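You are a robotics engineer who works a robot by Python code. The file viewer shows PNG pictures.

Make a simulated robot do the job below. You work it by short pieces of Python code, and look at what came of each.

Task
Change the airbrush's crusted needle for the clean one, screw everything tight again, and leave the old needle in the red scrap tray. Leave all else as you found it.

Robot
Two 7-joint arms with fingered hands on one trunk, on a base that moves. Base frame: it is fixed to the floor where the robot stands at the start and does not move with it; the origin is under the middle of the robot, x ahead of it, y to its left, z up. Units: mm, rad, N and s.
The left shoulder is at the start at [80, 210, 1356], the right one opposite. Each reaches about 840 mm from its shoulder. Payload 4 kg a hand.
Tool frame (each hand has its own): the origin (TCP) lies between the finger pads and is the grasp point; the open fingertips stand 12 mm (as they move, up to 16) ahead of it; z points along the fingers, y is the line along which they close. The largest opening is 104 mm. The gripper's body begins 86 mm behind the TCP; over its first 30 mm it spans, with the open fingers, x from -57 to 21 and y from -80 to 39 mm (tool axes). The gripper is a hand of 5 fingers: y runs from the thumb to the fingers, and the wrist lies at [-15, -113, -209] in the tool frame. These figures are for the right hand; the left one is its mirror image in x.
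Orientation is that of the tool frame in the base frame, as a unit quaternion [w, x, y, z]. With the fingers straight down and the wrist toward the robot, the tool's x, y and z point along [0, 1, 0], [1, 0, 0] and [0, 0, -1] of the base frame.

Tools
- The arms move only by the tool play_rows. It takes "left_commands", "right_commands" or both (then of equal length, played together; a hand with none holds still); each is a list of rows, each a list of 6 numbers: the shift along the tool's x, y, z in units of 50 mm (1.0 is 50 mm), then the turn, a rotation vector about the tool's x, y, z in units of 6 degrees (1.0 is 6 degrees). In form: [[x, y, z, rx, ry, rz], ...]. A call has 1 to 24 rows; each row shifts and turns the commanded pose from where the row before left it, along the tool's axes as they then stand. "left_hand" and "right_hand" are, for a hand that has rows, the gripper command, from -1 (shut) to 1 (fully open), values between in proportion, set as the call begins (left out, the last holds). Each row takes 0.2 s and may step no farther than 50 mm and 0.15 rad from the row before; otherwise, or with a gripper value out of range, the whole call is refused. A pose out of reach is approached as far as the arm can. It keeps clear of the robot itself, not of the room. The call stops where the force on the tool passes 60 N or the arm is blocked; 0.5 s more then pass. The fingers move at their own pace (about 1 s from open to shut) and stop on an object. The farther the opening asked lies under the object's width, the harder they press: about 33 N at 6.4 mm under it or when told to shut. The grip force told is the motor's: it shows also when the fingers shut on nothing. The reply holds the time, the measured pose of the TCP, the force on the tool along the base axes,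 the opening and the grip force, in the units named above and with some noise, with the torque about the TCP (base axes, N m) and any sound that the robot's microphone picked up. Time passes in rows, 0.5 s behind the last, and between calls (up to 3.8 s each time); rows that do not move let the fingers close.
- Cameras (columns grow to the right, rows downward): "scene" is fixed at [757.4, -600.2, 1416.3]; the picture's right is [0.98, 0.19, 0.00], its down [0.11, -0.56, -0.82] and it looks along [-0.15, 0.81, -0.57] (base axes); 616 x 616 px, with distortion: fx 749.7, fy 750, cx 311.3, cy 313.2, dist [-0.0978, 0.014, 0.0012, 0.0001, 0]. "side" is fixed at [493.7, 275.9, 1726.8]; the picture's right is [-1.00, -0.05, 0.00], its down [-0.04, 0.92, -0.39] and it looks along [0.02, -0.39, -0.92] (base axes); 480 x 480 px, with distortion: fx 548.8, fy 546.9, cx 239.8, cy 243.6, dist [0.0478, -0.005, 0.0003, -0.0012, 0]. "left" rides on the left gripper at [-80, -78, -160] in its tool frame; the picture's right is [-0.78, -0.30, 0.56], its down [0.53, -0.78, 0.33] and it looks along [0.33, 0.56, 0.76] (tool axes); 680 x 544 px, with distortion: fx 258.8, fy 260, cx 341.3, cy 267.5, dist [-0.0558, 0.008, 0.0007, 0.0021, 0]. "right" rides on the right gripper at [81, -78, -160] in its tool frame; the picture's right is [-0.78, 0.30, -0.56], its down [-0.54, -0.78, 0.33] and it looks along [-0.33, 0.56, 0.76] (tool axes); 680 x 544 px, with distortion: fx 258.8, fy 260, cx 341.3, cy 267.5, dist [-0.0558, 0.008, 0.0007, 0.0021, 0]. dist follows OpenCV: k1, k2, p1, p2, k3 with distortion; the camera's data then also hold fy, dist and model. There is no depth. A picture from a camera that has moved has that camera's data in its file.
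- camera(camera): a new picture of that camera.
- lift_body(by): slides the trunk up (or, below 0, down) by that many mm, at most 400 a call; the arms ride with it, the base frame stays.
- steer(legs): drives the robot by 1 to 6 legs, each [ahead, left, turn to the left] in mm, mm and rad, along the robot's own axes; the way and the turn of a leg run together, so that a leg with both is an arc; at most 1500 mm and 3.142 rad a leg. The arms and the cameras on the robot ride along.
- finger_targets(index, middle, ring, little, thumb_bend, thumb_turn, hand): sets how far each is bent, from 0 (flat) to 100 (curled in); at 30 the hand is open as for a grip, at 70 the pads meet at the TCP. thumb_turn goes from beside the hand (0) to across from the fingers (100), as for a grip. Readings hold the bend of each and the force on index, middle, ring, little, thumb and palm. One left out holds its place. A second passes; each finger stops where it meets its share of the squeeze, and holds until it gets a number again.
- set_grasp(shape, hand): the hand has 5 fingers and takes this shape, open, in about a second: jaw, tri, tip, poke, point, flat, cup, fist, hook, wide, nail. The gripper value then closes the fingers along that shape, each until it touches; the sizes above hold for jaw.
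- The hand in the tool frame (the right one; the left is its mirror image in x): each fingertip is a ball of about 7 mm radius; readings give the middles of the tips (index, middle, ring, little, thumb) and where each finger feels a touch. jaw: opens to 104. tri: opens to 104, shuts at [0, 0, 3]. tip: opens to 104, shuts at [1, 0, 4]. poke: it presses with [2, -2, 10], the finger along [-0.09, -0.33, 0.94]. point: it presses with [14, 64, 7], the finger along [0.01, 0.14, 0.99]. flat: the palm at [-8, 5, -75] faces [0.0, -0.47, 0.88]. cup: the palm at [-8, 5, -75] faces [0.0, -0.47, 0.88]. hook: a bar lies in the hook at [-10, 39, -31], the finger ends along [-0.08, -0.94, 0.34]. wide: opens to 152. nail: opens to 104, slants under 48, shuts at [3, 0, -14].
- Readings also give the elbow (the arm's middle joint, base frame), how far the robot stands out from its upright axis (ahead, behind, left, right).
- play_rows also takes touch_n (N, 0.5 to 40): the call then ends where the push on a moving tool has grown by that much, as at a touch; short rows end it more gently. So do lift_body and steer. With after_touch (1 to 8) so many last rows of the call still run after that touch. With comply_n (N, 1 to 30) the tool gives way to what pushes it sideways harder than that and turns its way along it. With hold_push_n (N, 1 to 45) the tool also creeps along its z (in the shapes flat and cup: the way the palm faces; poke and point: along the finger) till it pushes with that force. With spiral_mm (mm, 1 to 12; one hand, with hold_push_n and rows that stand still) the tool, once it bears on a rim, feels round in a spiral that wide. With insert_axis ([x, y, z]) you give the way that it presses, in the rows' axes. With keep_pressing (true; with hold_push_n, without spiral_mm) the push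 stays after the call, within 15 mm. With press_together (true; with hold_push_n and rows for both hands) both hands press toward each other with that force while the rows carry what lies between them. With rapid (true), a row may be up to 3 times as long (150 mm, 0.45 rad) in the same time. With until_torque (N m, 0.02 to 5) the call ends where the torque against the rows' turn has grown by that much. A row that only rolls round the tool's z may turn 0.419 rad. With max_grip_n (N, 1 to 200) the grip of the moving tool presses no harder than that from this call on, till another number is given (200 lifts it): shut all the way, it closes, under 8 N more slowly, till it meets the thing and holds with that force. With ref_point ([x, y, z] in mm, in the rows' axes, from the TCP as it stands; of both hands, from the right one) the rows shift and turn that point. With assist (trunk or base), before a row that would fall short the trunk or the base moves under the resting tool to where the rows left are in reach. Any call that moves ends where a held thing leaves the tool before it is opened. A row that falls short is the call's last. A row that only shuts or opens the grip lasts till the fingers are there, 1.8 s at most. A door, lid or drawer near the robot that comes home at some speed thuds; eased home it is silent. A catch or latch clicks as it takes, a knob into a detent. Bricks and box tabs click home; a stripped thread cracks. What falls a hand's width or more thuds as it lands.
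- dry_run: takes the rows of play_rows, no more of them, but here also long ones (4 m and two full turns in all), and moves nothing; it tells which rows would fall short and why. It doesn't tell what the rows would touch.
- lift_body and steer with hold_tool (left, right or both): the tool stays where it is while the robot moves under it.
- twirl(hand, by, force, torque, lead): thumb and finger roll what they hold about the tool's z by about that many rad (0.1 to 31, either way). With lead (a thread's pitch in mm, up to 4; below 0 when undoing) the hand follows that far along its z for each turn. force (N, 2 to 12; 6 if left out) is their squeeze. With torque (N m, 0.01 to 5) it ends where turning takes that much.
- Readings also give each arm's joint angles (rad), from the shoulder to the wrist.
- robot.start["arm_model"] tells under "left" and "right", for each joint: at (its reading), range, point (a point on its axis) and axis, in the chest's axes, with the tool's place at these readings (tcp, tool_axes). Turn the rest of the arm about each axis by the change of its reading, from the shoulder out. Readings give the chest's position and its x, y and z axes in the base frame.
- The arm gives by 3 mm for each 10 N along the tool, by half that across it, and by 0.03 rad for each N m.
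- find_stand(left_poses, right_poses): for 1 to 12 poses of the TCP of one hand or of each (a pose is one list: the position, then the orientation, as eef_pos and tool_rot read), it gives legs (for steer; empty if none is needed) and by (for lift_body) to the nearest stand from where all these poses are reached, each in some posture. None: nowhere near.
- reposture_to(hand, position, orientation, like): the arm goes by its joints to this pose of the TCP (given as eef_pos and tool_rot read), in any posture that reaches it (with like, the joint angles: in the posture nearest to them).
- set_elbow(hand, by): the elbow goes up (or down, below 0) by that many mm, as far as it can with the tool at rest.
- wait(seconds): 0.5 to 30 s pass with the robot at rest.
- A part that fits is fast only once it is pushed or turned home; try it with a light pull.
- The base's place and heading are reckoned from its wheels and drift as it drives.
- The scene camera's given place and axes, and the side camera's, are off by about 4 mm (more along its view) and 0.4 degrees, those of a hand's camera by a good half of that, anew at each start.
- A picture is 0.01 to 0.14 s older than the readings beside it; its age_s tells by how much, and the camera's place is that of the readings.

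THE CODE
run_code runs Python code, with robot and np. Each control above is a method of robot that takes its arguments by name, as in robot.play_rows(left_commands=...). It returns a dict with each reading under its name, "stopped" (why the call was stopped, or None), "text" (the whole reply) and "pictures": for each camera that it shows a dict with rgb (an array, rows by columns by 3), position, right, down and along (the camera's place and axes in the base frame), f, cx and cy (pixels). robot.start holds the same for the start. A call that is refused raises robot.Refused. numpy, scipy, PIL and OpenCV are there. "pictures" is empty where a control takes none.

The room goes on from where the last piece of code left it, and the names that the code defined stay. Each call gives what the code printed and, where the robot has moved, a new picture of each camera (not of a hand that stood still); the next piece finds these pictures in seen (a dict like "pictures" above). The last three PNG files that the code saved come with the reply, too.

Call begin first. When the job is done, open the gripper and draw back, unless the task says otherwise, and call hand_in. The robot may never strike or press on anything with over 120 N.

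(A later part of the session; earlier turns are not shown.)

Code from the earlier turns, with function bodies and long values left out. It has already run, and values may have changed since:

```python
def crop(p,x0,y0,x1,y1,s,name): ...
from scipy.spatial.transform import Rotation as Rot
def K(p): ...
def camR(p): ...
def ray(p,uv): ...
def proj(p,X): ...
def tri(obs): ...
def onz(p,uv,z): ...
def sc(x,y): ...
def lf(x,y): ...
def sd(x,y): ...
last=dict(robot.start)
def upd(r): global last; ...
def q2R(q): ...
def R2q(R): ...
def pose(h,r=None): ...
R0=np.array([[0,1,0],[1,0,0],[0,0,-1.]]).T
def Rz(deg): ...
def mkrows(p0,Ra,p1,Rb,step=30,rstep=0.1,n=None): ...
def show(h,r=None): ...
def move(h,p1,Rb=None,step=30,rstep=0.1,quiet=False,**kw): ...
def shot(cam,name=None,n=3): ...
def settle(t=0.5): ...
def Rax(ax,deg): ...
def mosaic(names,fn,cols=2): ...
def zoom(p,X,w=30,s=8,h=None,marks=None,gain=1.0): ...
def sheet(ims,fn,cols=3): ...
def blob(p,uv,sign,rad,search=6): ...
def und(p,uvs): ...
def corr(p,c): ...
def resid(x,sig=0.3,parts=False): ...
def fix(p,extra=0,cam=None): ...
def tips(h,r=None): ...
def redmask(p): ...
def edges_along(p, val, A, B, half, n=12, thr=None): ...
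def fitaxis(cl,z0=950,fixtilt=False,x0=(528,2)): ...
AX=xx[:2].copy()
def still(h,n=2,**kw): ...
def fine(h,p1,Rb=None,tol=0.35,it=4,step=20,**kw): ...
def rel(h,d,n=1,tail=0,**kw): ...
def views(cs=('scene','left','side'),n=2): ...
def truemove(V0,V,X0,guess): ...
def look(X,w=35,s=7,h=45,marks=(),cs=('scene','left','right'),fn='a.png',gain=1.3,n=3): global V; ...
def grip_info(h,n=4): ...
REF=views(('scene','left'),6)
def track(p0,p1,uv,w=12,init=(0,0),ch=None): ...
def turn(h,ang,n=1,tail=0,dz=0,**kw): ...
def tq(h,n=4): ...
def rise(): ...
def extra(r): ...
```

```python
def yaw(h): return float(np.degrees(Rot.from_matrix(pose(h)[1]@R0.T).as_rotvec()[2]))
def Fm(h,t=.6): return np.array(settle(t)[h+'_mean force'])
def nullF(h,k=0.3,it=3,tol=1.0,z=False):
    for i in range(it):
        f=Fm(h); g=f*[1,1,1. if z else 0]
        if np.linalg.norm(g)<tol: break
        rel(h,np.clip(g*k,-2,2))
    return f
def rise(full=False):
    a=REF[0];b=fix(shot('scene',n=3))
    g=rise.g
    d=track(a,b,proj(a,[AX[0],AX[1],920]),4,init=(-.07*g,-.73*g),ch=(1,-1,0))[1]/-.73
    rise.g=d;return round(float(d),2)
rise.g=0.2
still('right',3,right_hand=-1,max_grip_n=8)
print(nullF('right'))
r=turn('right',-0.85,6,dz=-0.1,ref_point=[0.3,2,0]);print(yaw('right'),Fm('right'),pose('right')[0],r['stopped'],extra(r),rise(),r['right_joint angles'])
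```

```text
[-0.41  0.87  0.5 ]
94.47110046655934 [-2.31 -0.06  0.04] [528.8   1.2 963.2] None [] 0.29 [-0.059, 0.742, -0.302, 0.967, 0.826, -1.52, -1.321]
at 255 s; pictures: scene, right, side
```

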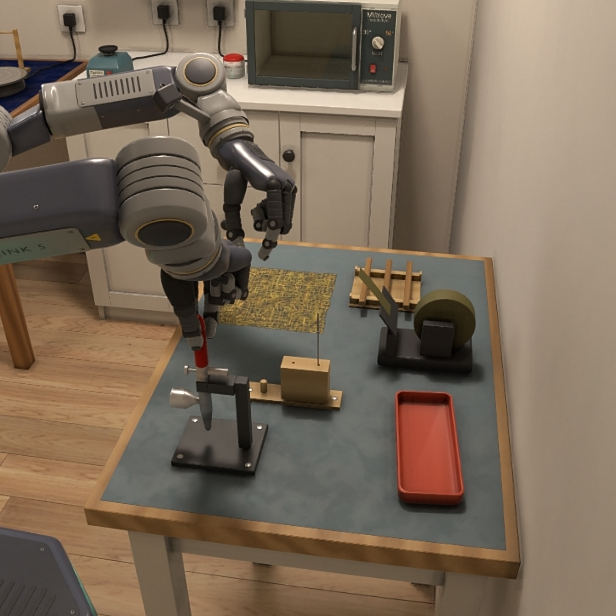

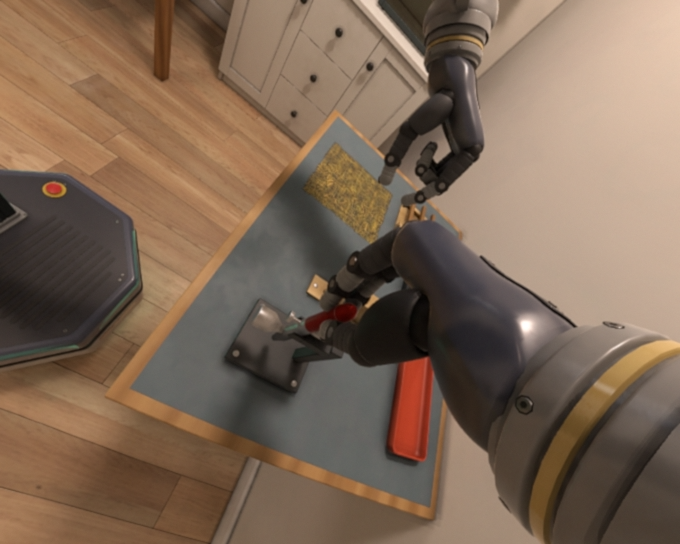

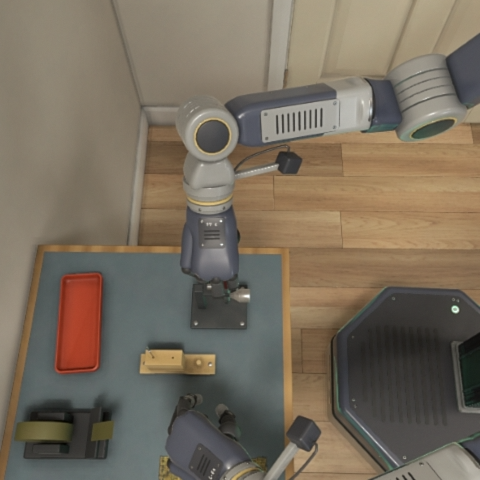

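```python
RP=[0.3,2,0]
def stroke_off(ang=1.65):
    still('right',4,right_hand=-0.6,max_grip_n=200)
    r=turn('right',ang,10,tail=1,ref_point=RP)
    if r['stopped']: print('stopped',r['stopped']);return None
    still('right',9,right_hand=-1,max_grip_n=7)
    f0=nullF('right',z=False,tol=1.3,it=2);ff=last['right_finger forces']
    r=turn('right',-ang,12,dz=-ang/6.28*.9,ref_point=RP)
    f1=Fm('right');h1=rise()
    rel('right',(0,0,1.6));f2=Fm('right');h2=rise()
    print('yaw',round(yaw('right')),pose('right')[0],'F',f0,f1,f2,'ff',ff,'rise',h1,h2,r['stopped'],extra(r))
    if h2-h1>0.5: return True
    rel('right',(0,0,-1.6));return False
for i in range(4):
    off=stroke_off()
    if off is not False: break
V=look([AX[0],AX[1],945],marks=[[AX[0],AX[1],z] for z in (920,959,985)]);
```

```text
yaw 94 [529.1   1.3 964.4] F [0.89 0.37 0.38] [0.37 0.76 0.12] [ 1.39 -0.1  -0.28] ff [2.6, 2.2, 0.0, 0.0, 3.4, 0.2] rise 0.53 0.56 None []
yaw 94 [529.9   0.6 962.3] F [ 2.54 -0.39  0.17] [-1.38  2.22  2.18] [-1.38  1.98  0.44] ff [3.7, 3.9, 0.1, 0.1, 4.9, 0.1] rise 0.81 0.82 None []
yaw 95 [530.3   1.5 963.6] F [ 1.14 -0.54 -0.22] [-3.4   3.1   0.16] [-3.43  2.11 -1.16] ff [3.2, 4.8, 0.1, 0.0, 6.3, 0.1] rise 0.79 0.83 None []
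yaw 94 [529.4   1.6 963.6] F [-0.77  0.22 -0.03] [-1.97  1.3   0.84] [-1.99  1.86 -0.66] ff [2.0, 3.4, 0.0, 0.0, 4.9, 0.1] rise 1.08 1.08 None []
at 306 s; pictures: scene, right, side, a.png
```

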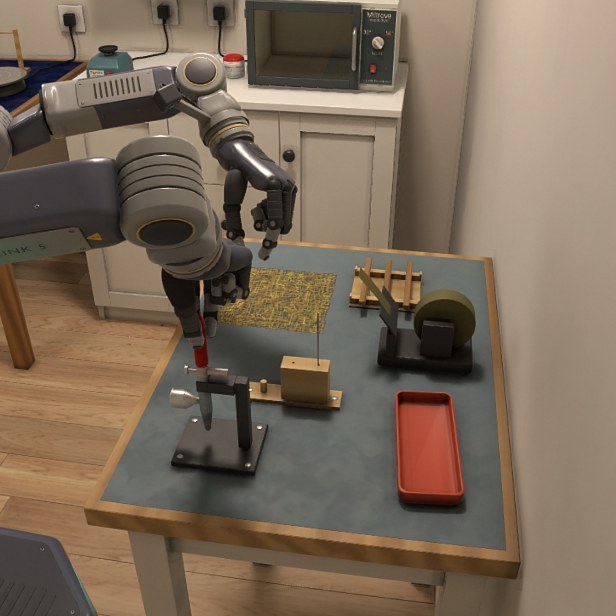

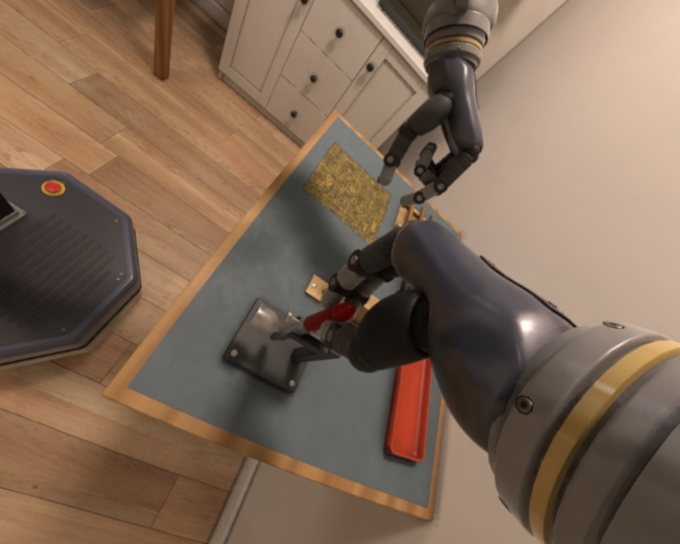

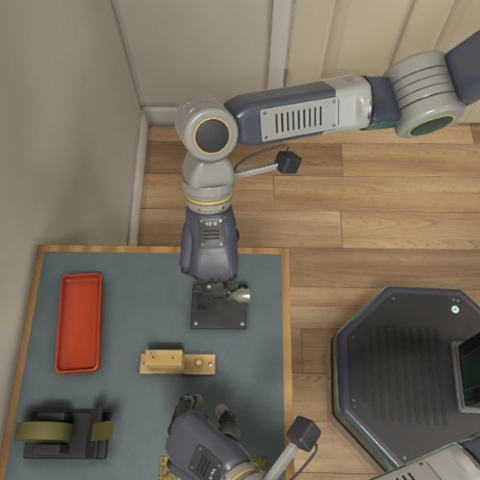

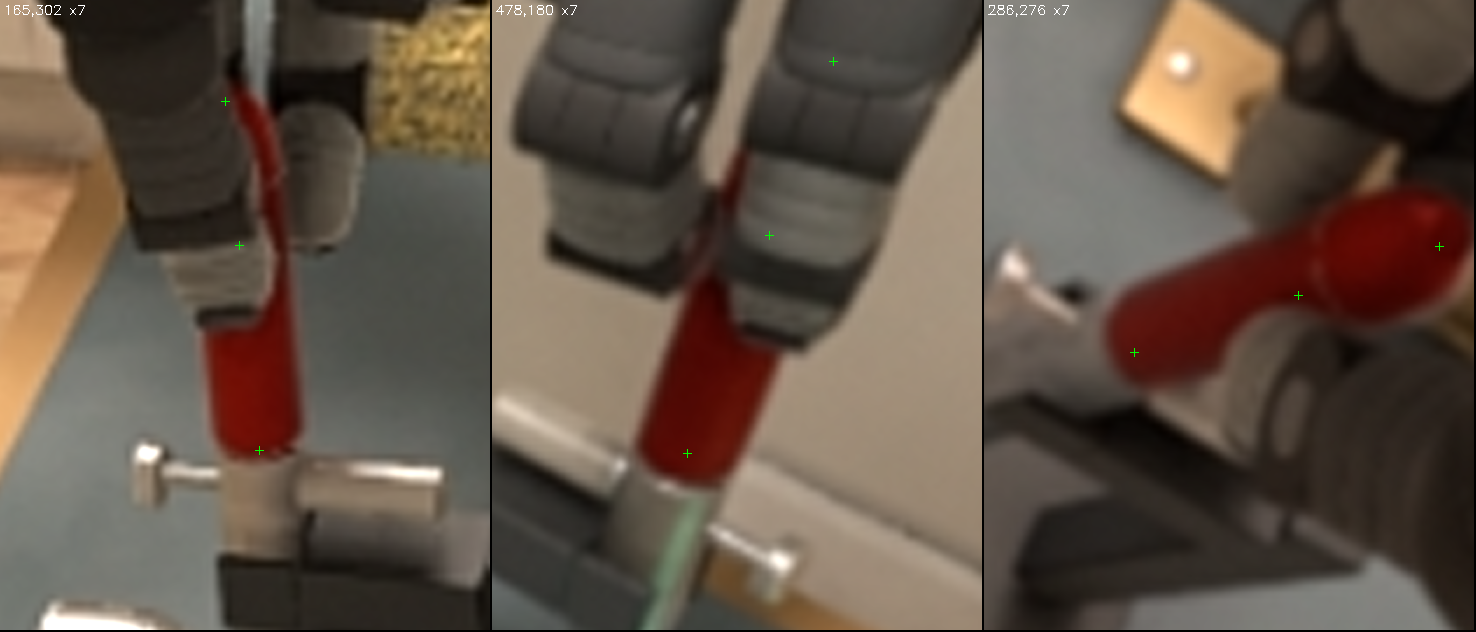

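```python
RP=[0.3,1.2,0]
def stroke_off(ang=1.65):
    still('right',4,right_hand=-0.6,max_grip_n=200)
    r=turn('right',ang,10,tail=1,ref_point=RP)
    if r['stopped']: print('stopped',r['stopped']);return None
    still('right',9,right_hand=-1,max_grip_n=7)
    f0=nullF('right',z=False,tol=1.3,it=2);ff=last['right_finger forces']
    r=turn('right',-ang,12,dz=-ang/6.28*.8,ref_point=RP)
    f1=Fm('right');h1=rise()
    rel('right',(0,0,2.5));f2=Fm('right');h2=rise()
    print('yaw',round(yaw('right')),pose('right')[0],'F',f0,f1,f2,'ff',ff,'rise',h1,h2,r['stopped'],extra(r))
    if h2-h1>0.5: return True
    rel('right',(0,0,-2.5));return False
for i in range(6):
    off=stroke_off()
    if off is not False: break
V=look([AX[0],AX[1],945],marks=[[AX[0],AX[1],z] for z in (920,959,985)]);
```

```text
yaw 95 [530.6   0.6 963.1] F [0.16 0.67 0.13] [-1.92  3.05  0.71] [-1.68  3.26 -1.9 ] ff [4.4, 2.9, 0.0, 0.1, 6.2, 0.0] rise 1.29 1.32 None []
yaw 95 [530.5   1.8 963.3] F [-0.7   0.47 -0.06] [-2.15  2.93  0.22] [-1.82  1.65 -0.98] ff [4.2, 3.2, 0.1, 0.1, 6.9, 0.0] rise 1.76 1.77 None []
yaw 95 [530.9   3.  966.2] F [1.11 0.35 0.01] [-1.57  2.3   0.91] [-1.23  2.3  -1.34] ff [2.6, 1.6, 0.0, 0.0, 3.1, 0.0] rise 2.21 2.23 None []
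yaw 95 [530.7   1.7 963.9] F [ 0.13  0.14 -0.43] [-1.76  0.39  1.89] [-2.15  1.77 -1.7 ] ff [3.1, 2.2, 0.0, 0.1, 5.1, 0.0] rise 2.56 2.53 None []
yaw 95 [530.6   2.3 964.3] F [-1.1   0.59  0.18] [-1.08  2.09  0.08] [-2.56  1.87 -2.32] ff [2.3, 1.8, 0.0, 0.0, 5.0, 0.0] rise 2.77 2.78 None []
yaw 95 [530.7   3.  965. ] F [-1.49  1.79  0.5 ] [-2.42  1.53  2.14] [-1.76  2.18 -2.21] ff [4.1, 2.5, 0.0, 0.1, 6.4, 0.0] rise 3.05 3.06 None []
at 381 s; pictures: scene, side, a.png
```

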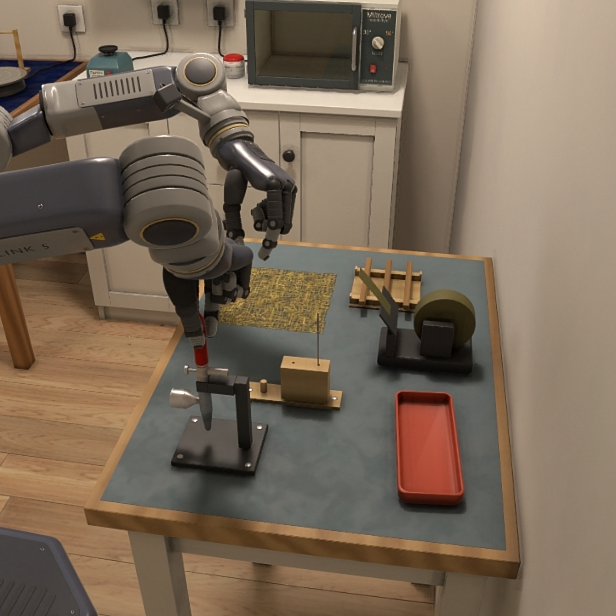

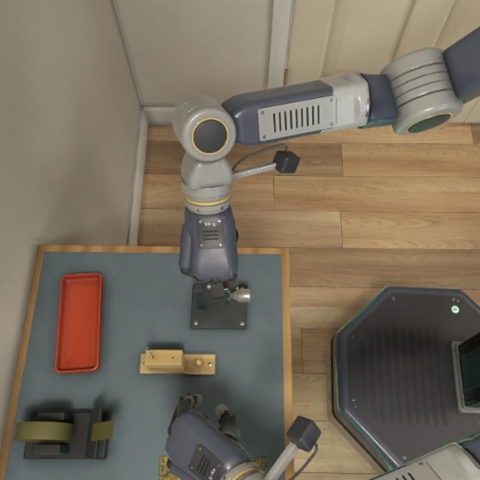

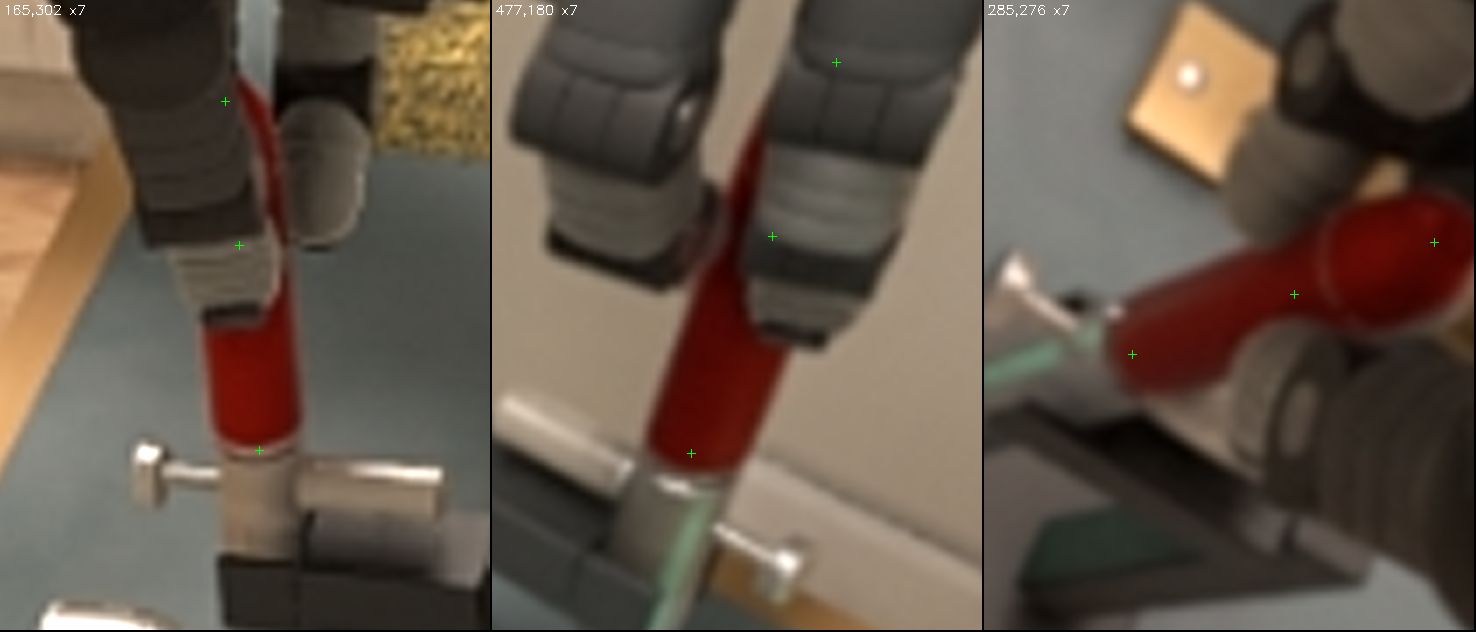

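```python
def stroke_off(ang=1.65):
    still('right',4,right_hand=-0.6,max_grip_n=200)
    r=turn('right',ang,10,tail=1,ref_point=RP)
    if r['stopped']: print('stopped',r['stopped']);return None
    still('right',9,right_hand=-1,max_grip_n=7)
    f0=Fm('right');ff=last['right_finger forces']
    r=turn('right',-ang,12,dz=-ang/6.28*1.0,ref_point=RP)
    f1=nullF('right',tol=1.2,it=3);h1=rise()
    rel('right',(0,0,2.5));f2=Fm('right');h2=rise()
    print('yaw',round(yaw('right')),pose('right')[0],'F',f0,f1,f2,'ff',ff,'rise',h1,h2,r['stopped'],extra(r))
    if h2-h1>0.5: return True
    rel('right',(0,0,-2.5));return False
for i in range(5):
    off=stroke_off()
    if off is not False: break
V=look([AX[0],AX[1],945],marks=[[AX[0],AX[1],z] for z in (920,959,985)]);
```

```text
yaw 95 [529.8   3.6 967.1] F [-0.09  0.41 -0.07] [ 0.35  0.02 -0.13] [-0.15 -0.04  0.14] ff [3.4, 3.1, 0.1, 0.1, 5.5, 0.1] rise 4.4 6.25 None []
at 393 s; pictures: scene, right, side, a.png
```

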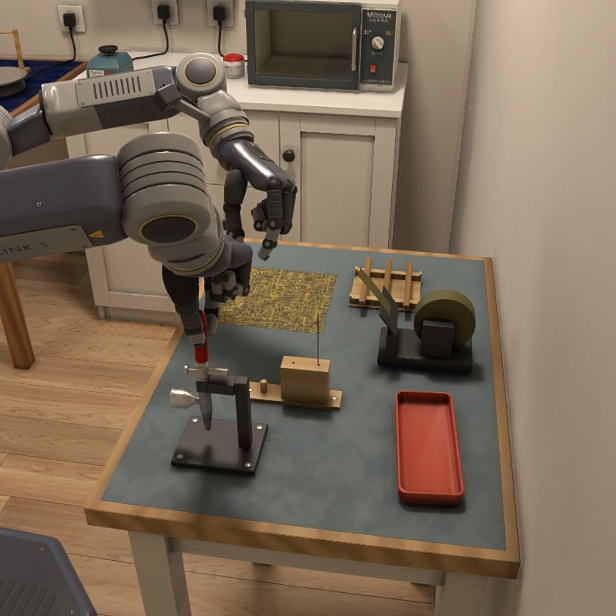

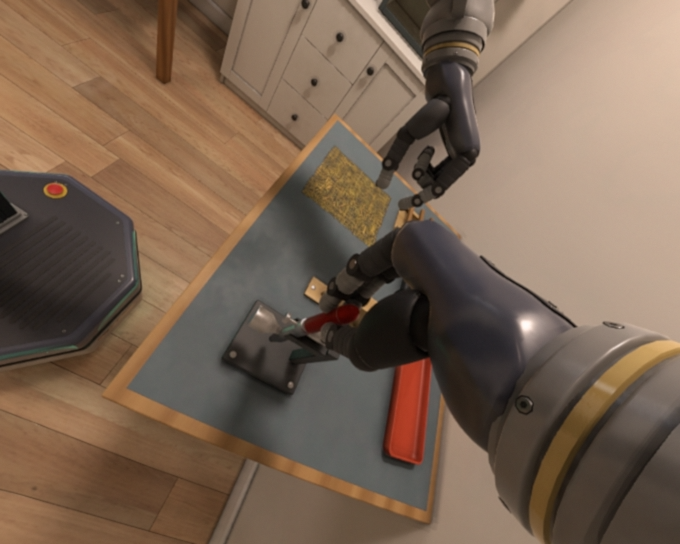

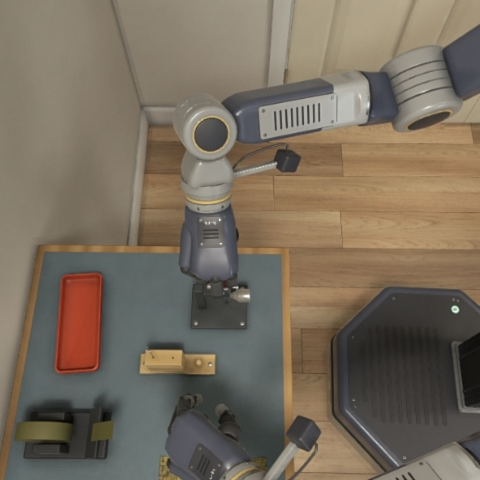

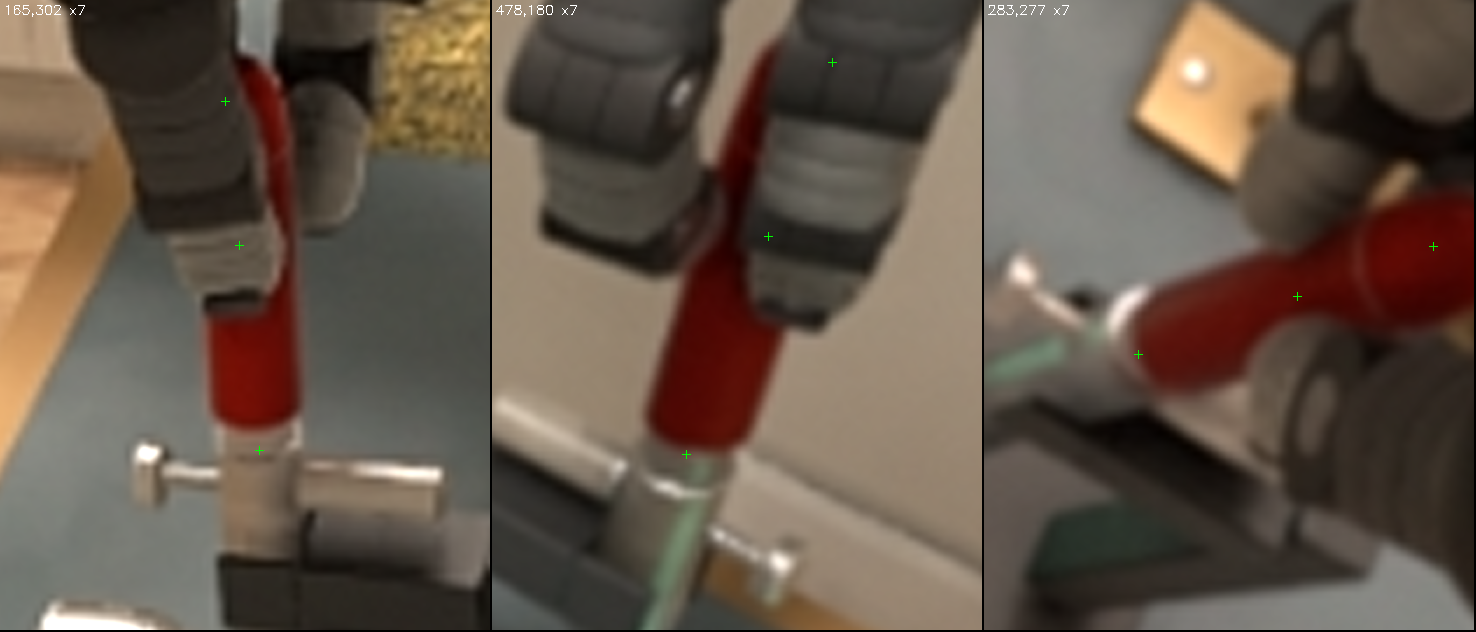

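```python
print(last['right_fingertips'],last.get('right_touch'))
ims=[]
for i in range(5):
    r=rel('right',(0,0,13),n=5,touch_n=3);f=Fm('right');print(pose('right')[0],f,r['stopped'],last['right_finger forces'],extra(r))
    V=views(('scene','left'),2);ims+=[zoom(c,[AX[0],AX[1],955],22,5,55,gain=1.4) for c in V]
    if r['stopped'] or np.linalg.norm(f)>2.5: break
sheet(ims[0::2]+ims[1::2],'a.png',len(ims)//2)
```

```text
[[8.6, 7.0, 3.6], [-8.5, 8.1, 4.3], [-24.4, -4.9, -64.2], [-37.0, -5.2, -67.9], [-1.0, -12.9, 3.4]] [[5.0, 4.9, 4.7], [-5.6, 5.0, 4.5], None, None, [-1.1, -6.5, 2.6]]
[529.4   2.6 978.3] [ 0.35  0.42 -0.28] None [4.1, 3.5, 0.1, 0.1, 5.2, 0.1] []
[529.4   2.8 990.7] [ 0.04 -0.01  0.17] None [3.5, 3.7, 0.0, 0.1, 5.0, 0.0] []
[ 529.7    2.6 1003.4] [0.45 0.1  0.03] None [3.5, 4.1, 0.0, 0.1, 5.1, 0.0] []
[ 531.9    1.  1017.8] [-0.49  0.43 -0.14] None [3.4, 4.1, 0.1, 0.1, 5.1, 0.1] []
[ 531.3    1.7 1030.4] [-0.26  0.13  0.23] None [3.4, 4.1, 0.0, 0.1, 5.0, 0.0] []
at 403 s; pictures: scene, right, side, a.png
```

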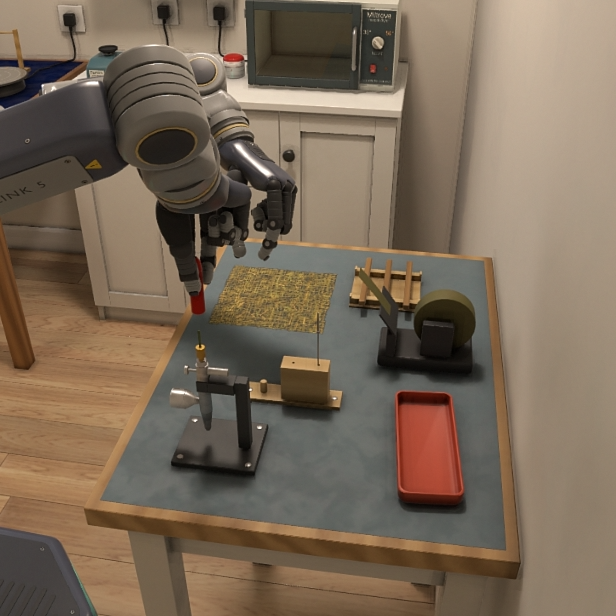

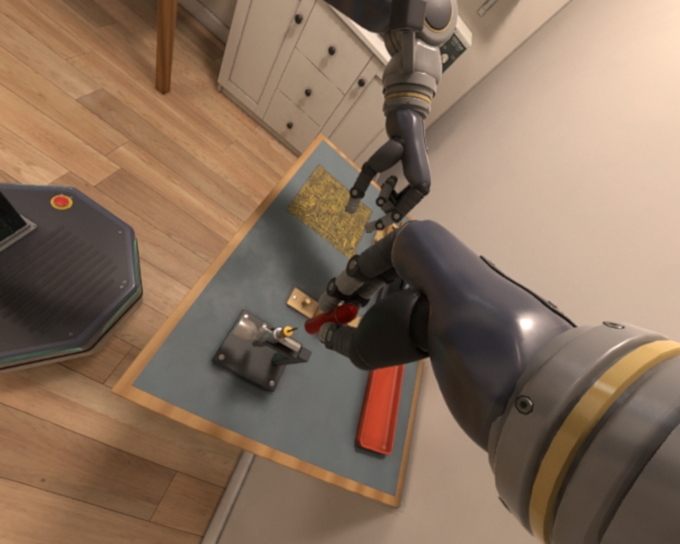

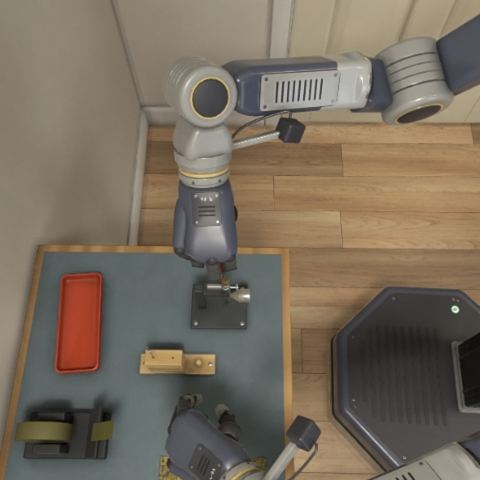

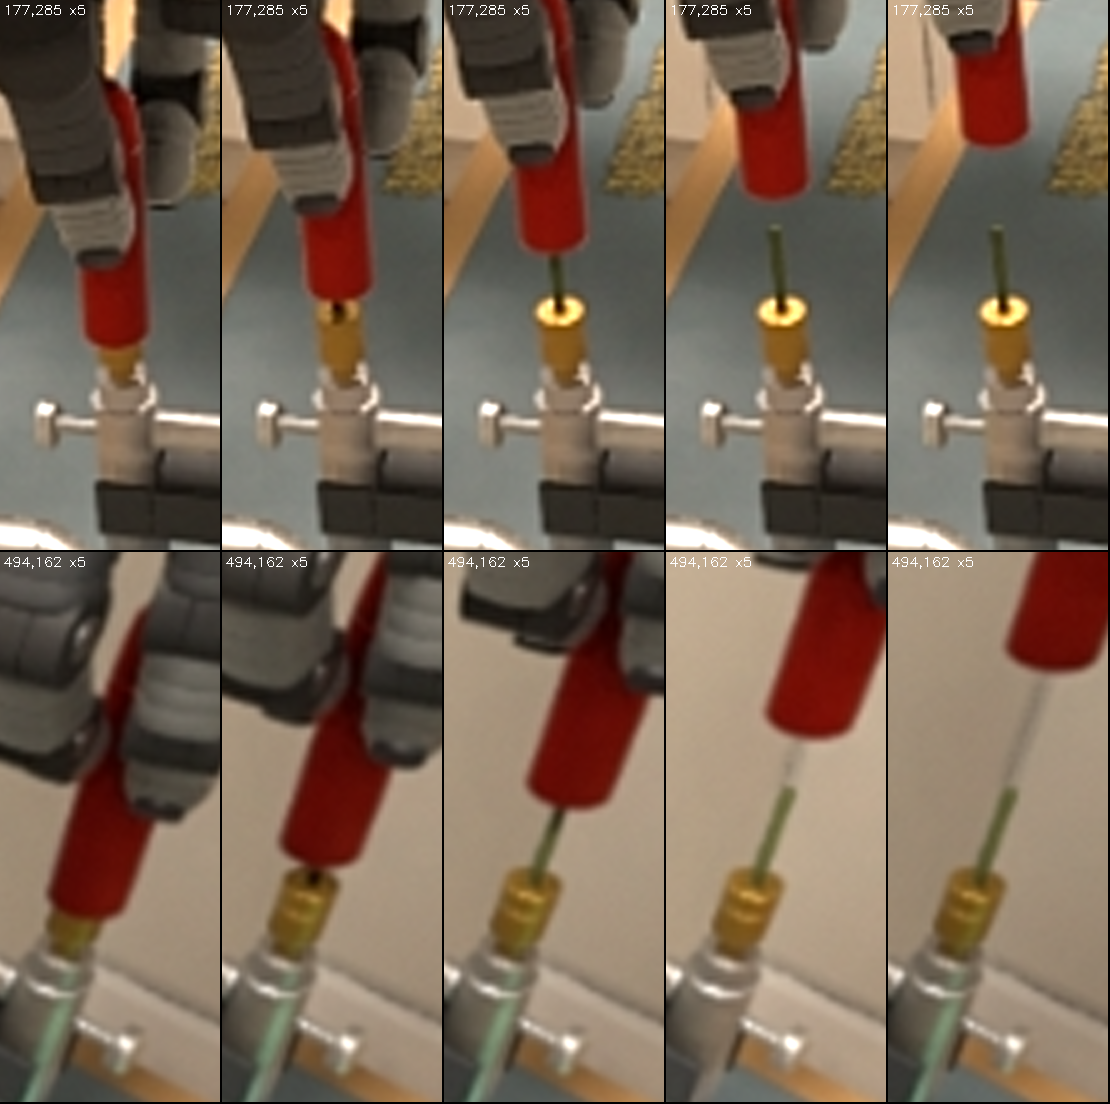

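```python
def camrel(h,p=None):
    p=p or fix(shot(h,n=1));tp,R=p['poseR'] if h=='right' else p['poseL']
    return R.T@(p['position']-tp), camR(p)@R, p
CR={h:camrel(h) for h in('left','right')}
def predcam(h,tp,R):
    o,Rc,p=CR[h];q=dict(p);q['position']=np.array(tp)+R@o;q['right'],q['down'],q['along']=Rc@R.T;return q
H0=fix(shot('right','H0',5)); HOLD=dict(pose=pose('right'),ft=last['right_fingertips'])
Vh=views(('scene','left'),4)
for tp,R in [((480,-110,885),Rz(36)@R0),((480,-115,900),Rax([.4,-.9,0],15)@Rz(36)@R0),((500,-125,920),Rax([.6,-.8,0],22)@Rz(25)@R0)]:
    q=predcam('right',tp,R);print(q['position'],proj(q,[[529,2,z] for z in (920,945,1000,1060)]).round(0).tolist(),proj(q,[[638,106,z] for z in (858,935,990)]).round(0).tolist())
    print(robot.dry_run(right_commands=mkrows(*pose('right'),np.array(tp,float),R,100,.3))['text'])
```

```text
[ 371.259  -92.793 1046.282] [[337.0, 153.0], [356.0, 130.0], [413.0, 61.0], [522.0, -70.0]] [[334.0, 115.0], [372.0, 60.0], [410.0, 7.0]]
every row is in reach
right fingertips at the last pose, as now bent (base frame): [[480.0, -98.0, 881.0], [491.0, -113.0, 882.0], [490.0, -133.0, 950.0], [496.0, -143.0, 955.0], [470.0, -118.0, 882.0]]
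[ 335.99  -113.468 1031.877] [[313.0, 177.0], [330.0, 157.0], [376.0, 103.0], [444.0, 25.0]] [[300.0, 155.0], [333.0, 112.0], [362.0, 74.0]]
every row is in reach
right fingertips at the last pose, as now bent (base frame): [[481.0, -103.0, 897.0], [492.0, -117.0, 899.0], [475.0, -145.0, 963.0], [480.0, -156.0, 968.0], [471.0, -123.0, 894.0]]
[ 351.712 -120.981 1046.993] [[248.0, 198.0], [259.0, 175.0], [289.0, 113.0], [333.0, 24.0]] [[239.0, 176.0], [261.0, 126.0], [280.0, 83.0]]
every row is in reach
right fingertips at the last pose, as now bent (base frame): [[504.0, -113.0, 919.0], [511.0, -129.0, 919.0], [487.0, -163.0, 976.0], [490.0, -176.0, 980.0], [491.0, -129.0, 912.0]]
at 403 s; pictures: scene, side
```

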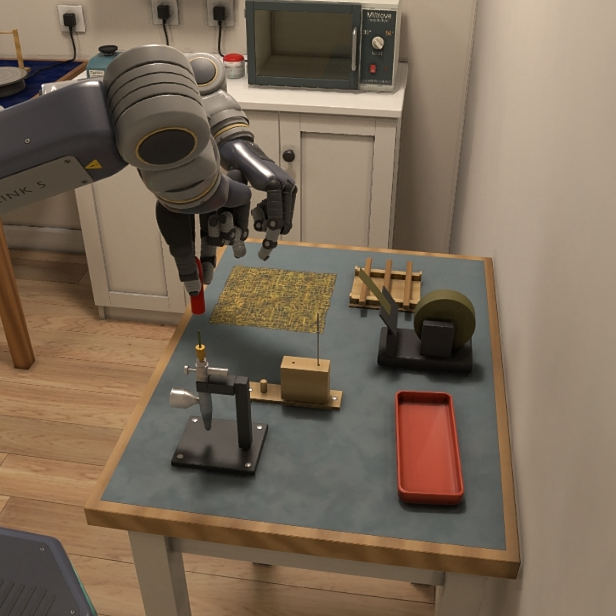

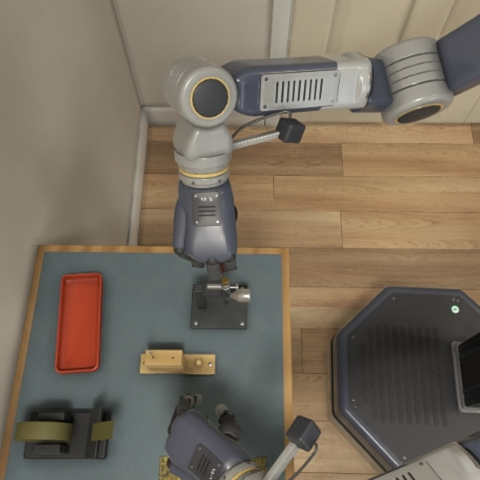

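```python
RV=Rax([.4,-.9,0],14)@Rz(34)@R0; PV=np.array([497,-112,893.])
move('right',(505,-112,1030),Rz(60)@R0,step=15,rstep=.06)
move('right',PV,RV,step=12,rstep=.06,touch_n=5);settle(1);grip_info('right',1)
V=look([AX[0],AX[1],945],w=25,s=10,h=38,marks=[[AX[0],AX[1],z] for z in (920,930,940,950,960,970)],n=5);
```

```text
right t 406.2 pos [ 504.3 -111.6 1031.4] rot [ 0.    0.34 60.34] F [-0.1, 0.1, 0.7] open 1.4 grip 4.9 stopped None
right t 412.1 pos [ 496.9 -111.4  890.6] rot [  1.65 -14.02  34.07] F [-1.1, 0.5, -0.1] open 1.4 grip 4.7 stopped None
right pos [ 497.2 -111.6  890.9] F [-0.03  0.21 -0.18] open 1.4 ff [3.3, 4.1, 0.1, 0.0, 5.1, 0.0] tips [[8.9, 7.6, 4.7], [-0.5, -11.7, 4.3]] touch [[4.6, 3.8, 4.5], [-4.8, 3.8, 4.1], None, None, [-0.2, -5.4, 3.7]]
at 414 s; pictures: scene, right, side, a.png
```

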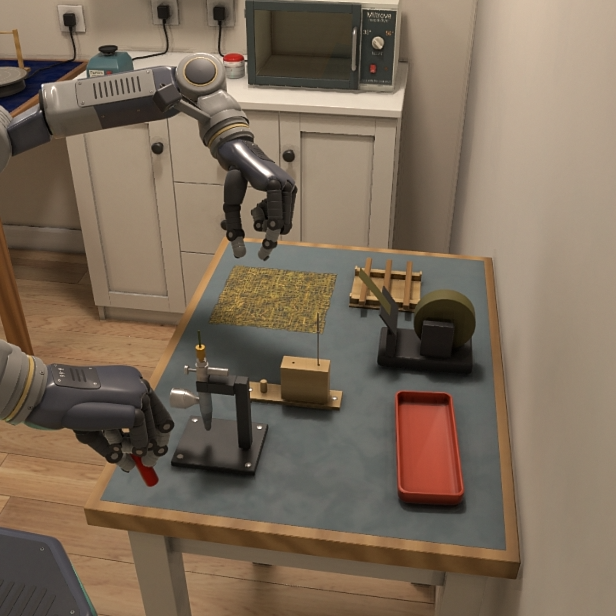

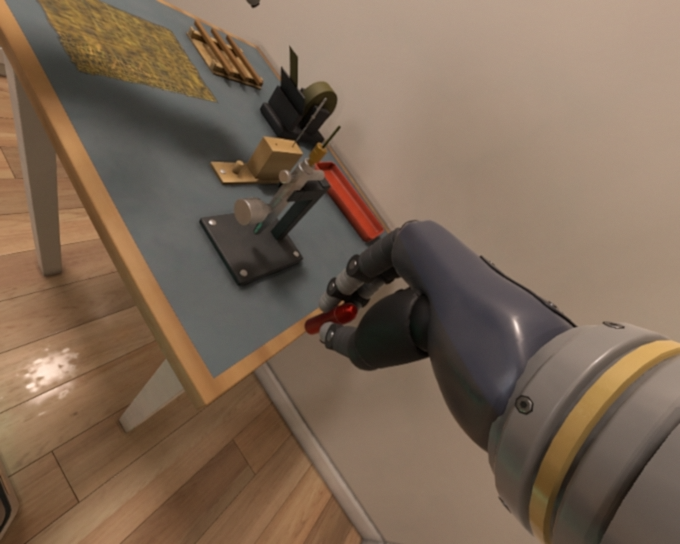

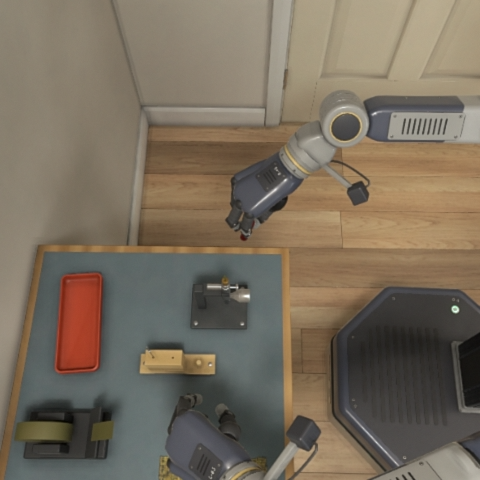

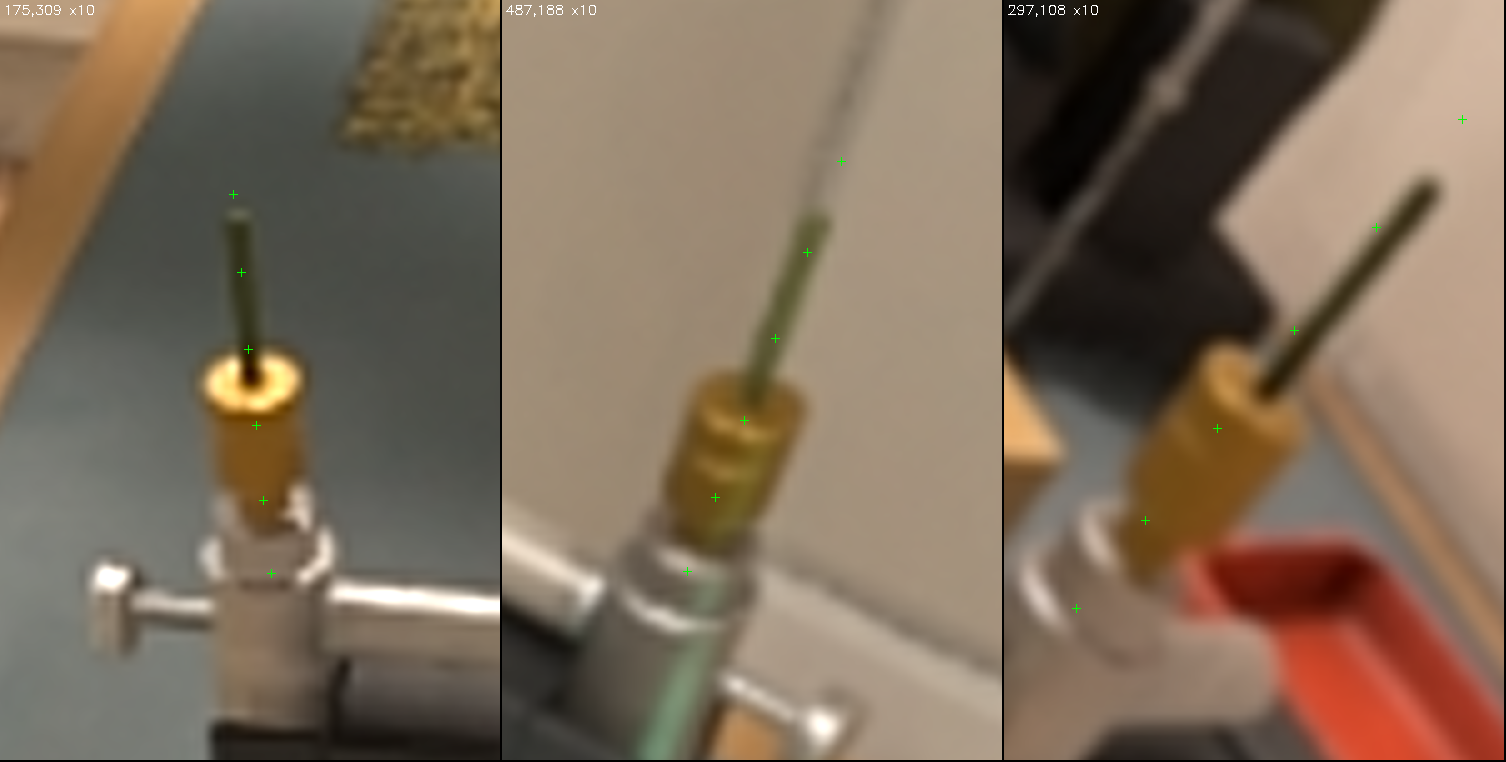

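```python
def px(p,X0,w,h,s,x,y):
    uv=proj(p,X0);return np.array([int(round(uv[0]))-w+(x+.5)/s-.5,int(round(uv[1]))-h+(y+.5)/s-.5])
X0=[AX[0],AX[1],945]
print('tail top',tri([(V[0],px(V[0],X0,25,38,10,237,215)),(V[1],px(V[1],X0,25,38,10,817-502,220)),(V[2],px(V[2],X0,25,38,10,1429-1004,185))]))
print('nut top',tri([(V[0],px(V[0],X0,25,38,10,252,381)),(V[1],px(V[1],X0,25,38,10,751-502,402)),(V[2],px(V[2],X0,25,38,10,1259-1004,395))]))
NREF=V
move('left',(535,90,1030),Rz(-70)@R0,step=20)
move('left',(529,1.5,1000),Rz(-70)@R0,step=15,left_hand=-0.58);settle();show('left');print(last['left_joint angles'],last['left_fingertips'])
V=look([AX[0],AX[1],965],w=35,s=7,h=50,marks=[[AX[0],AX[1],z] for z in (944,965,996)]+list(tips('left')[[0,4]]));
```

```text
tail top (array([529. ,   2.1, 965.2]), [1.5, 1.1, 1.5])
nut top (array([528.8,   2.1, 944.1]), [1.1, 1.2, 1.4])
left t 416.3 pos [ 536.7   88.  1029.4] rot [  0.43   0.09 -69.72] F [-0.1, 0.0, 0.3] open 19.8 grip 0.0 stopped None
left t 418.1 pos [ 527.9    1.2 1001.1] rot [ -0.17  -0.17 -70.19] F [0.0, 0.4, 0.2] open 19.8 grip 0.1 stopped None
left t 418.6 pos [ 528.2    1.5 1000.9] rot [ -0.17   0.   -70.19] F [-0.5, -0.1, -0.7] open 19.8 grip 0.2 stopped None
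[-0.126, 0.602, -0.154, 1.293, 0.606, -1.484, -0.88] [[-0.1, 17.0, 4.0], [8.6, -4.3, -47.3], [25.7, -7.6, -55.0], [35.4, -8.5, -62.2], [-0.1, -19.0, 2.3]]
at 419 s; pictures: scene, left, side, a.png
```

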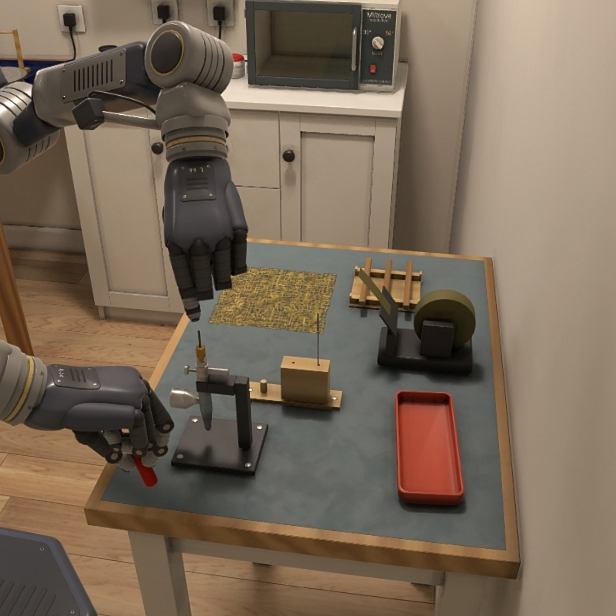

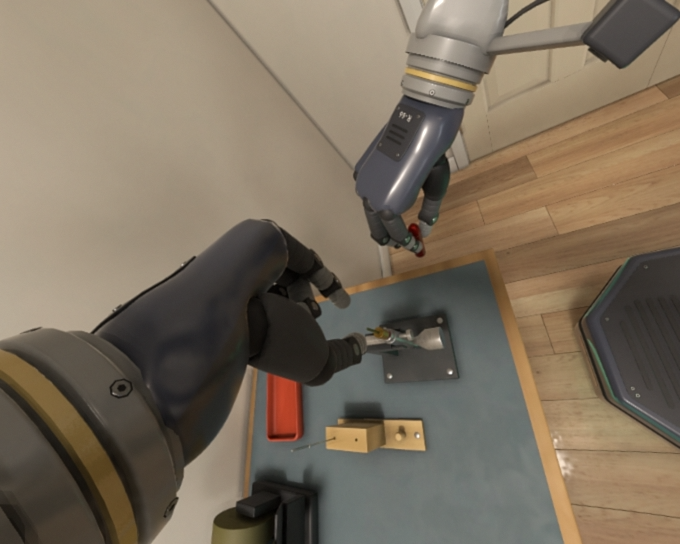

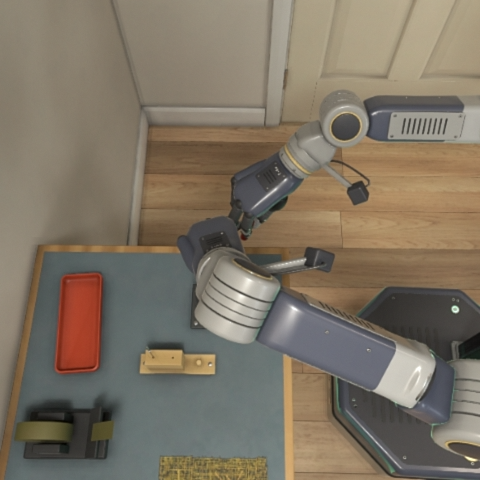

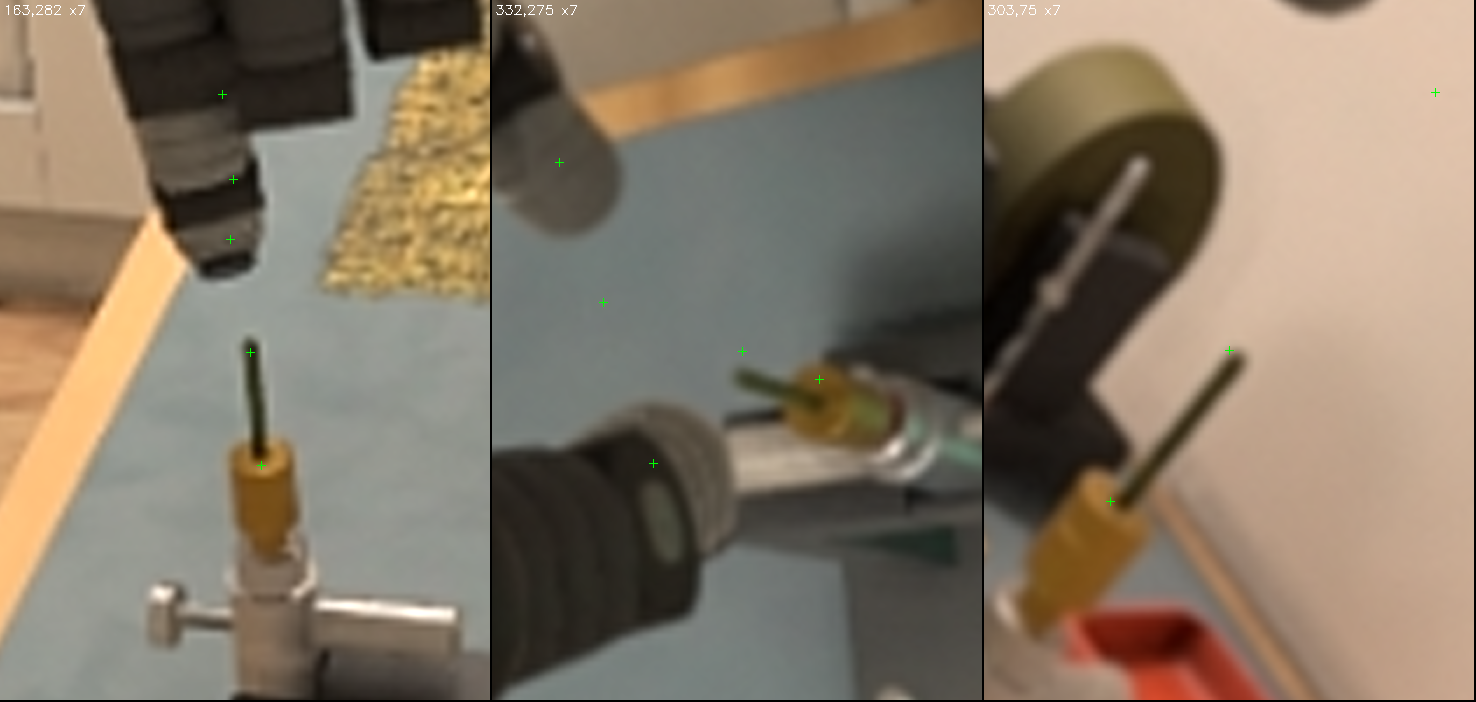

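```python
move('left',(529,1.5,942.5),Rz(-70)@R0,step=8,touch_n=3);settle();show('left')
V=look([AX[0],AX[1],945],w=30,s=8,h=40,marks=[[AX[0],AX[1],z] for z in (944,965)]+list(tips('left')[[0,4]]),fn='a.png');
still('left',10,left_hand=-1,max_grip_n=4);grip_info('left',3)
V=look([AX[0],AX[1],945],w=30,s=8,h=40,marks=[[AX[0],AX[1],z] for z in (944,965)]+list(tips('left')[[0,4]]),fn='b.png');
```

```text
left t 421.3 pos [527.5   2.1 943.8] rot [ -0.17   0.   -70.19] F [0.2, -0.2, -0.5] open 19.8 grip 0.1 stopped None
left t 421.8 pos [527.5   2.1 943.9] rot [ -0.17   0.   -70.19] F [-0.3, 0.3, 0.2] open 19.8 grip 0.0 stopped None
left pos [526.3   1.8 943.1] F [-2.197  1.657 -0.143] open 4.9 ff [2.0, 0.1, 0.0, 0.1, 4.1, 0.0] tips [[-2.3, 6.7, 2.9], [-0.3, -10.9, 2.8]] touch [[0.1, 4.0, 3.5], None, None, None, [-0.2, -5.3, 3.1]]
at 426 s; pictures: scene, left, side, a.png, b.png
```

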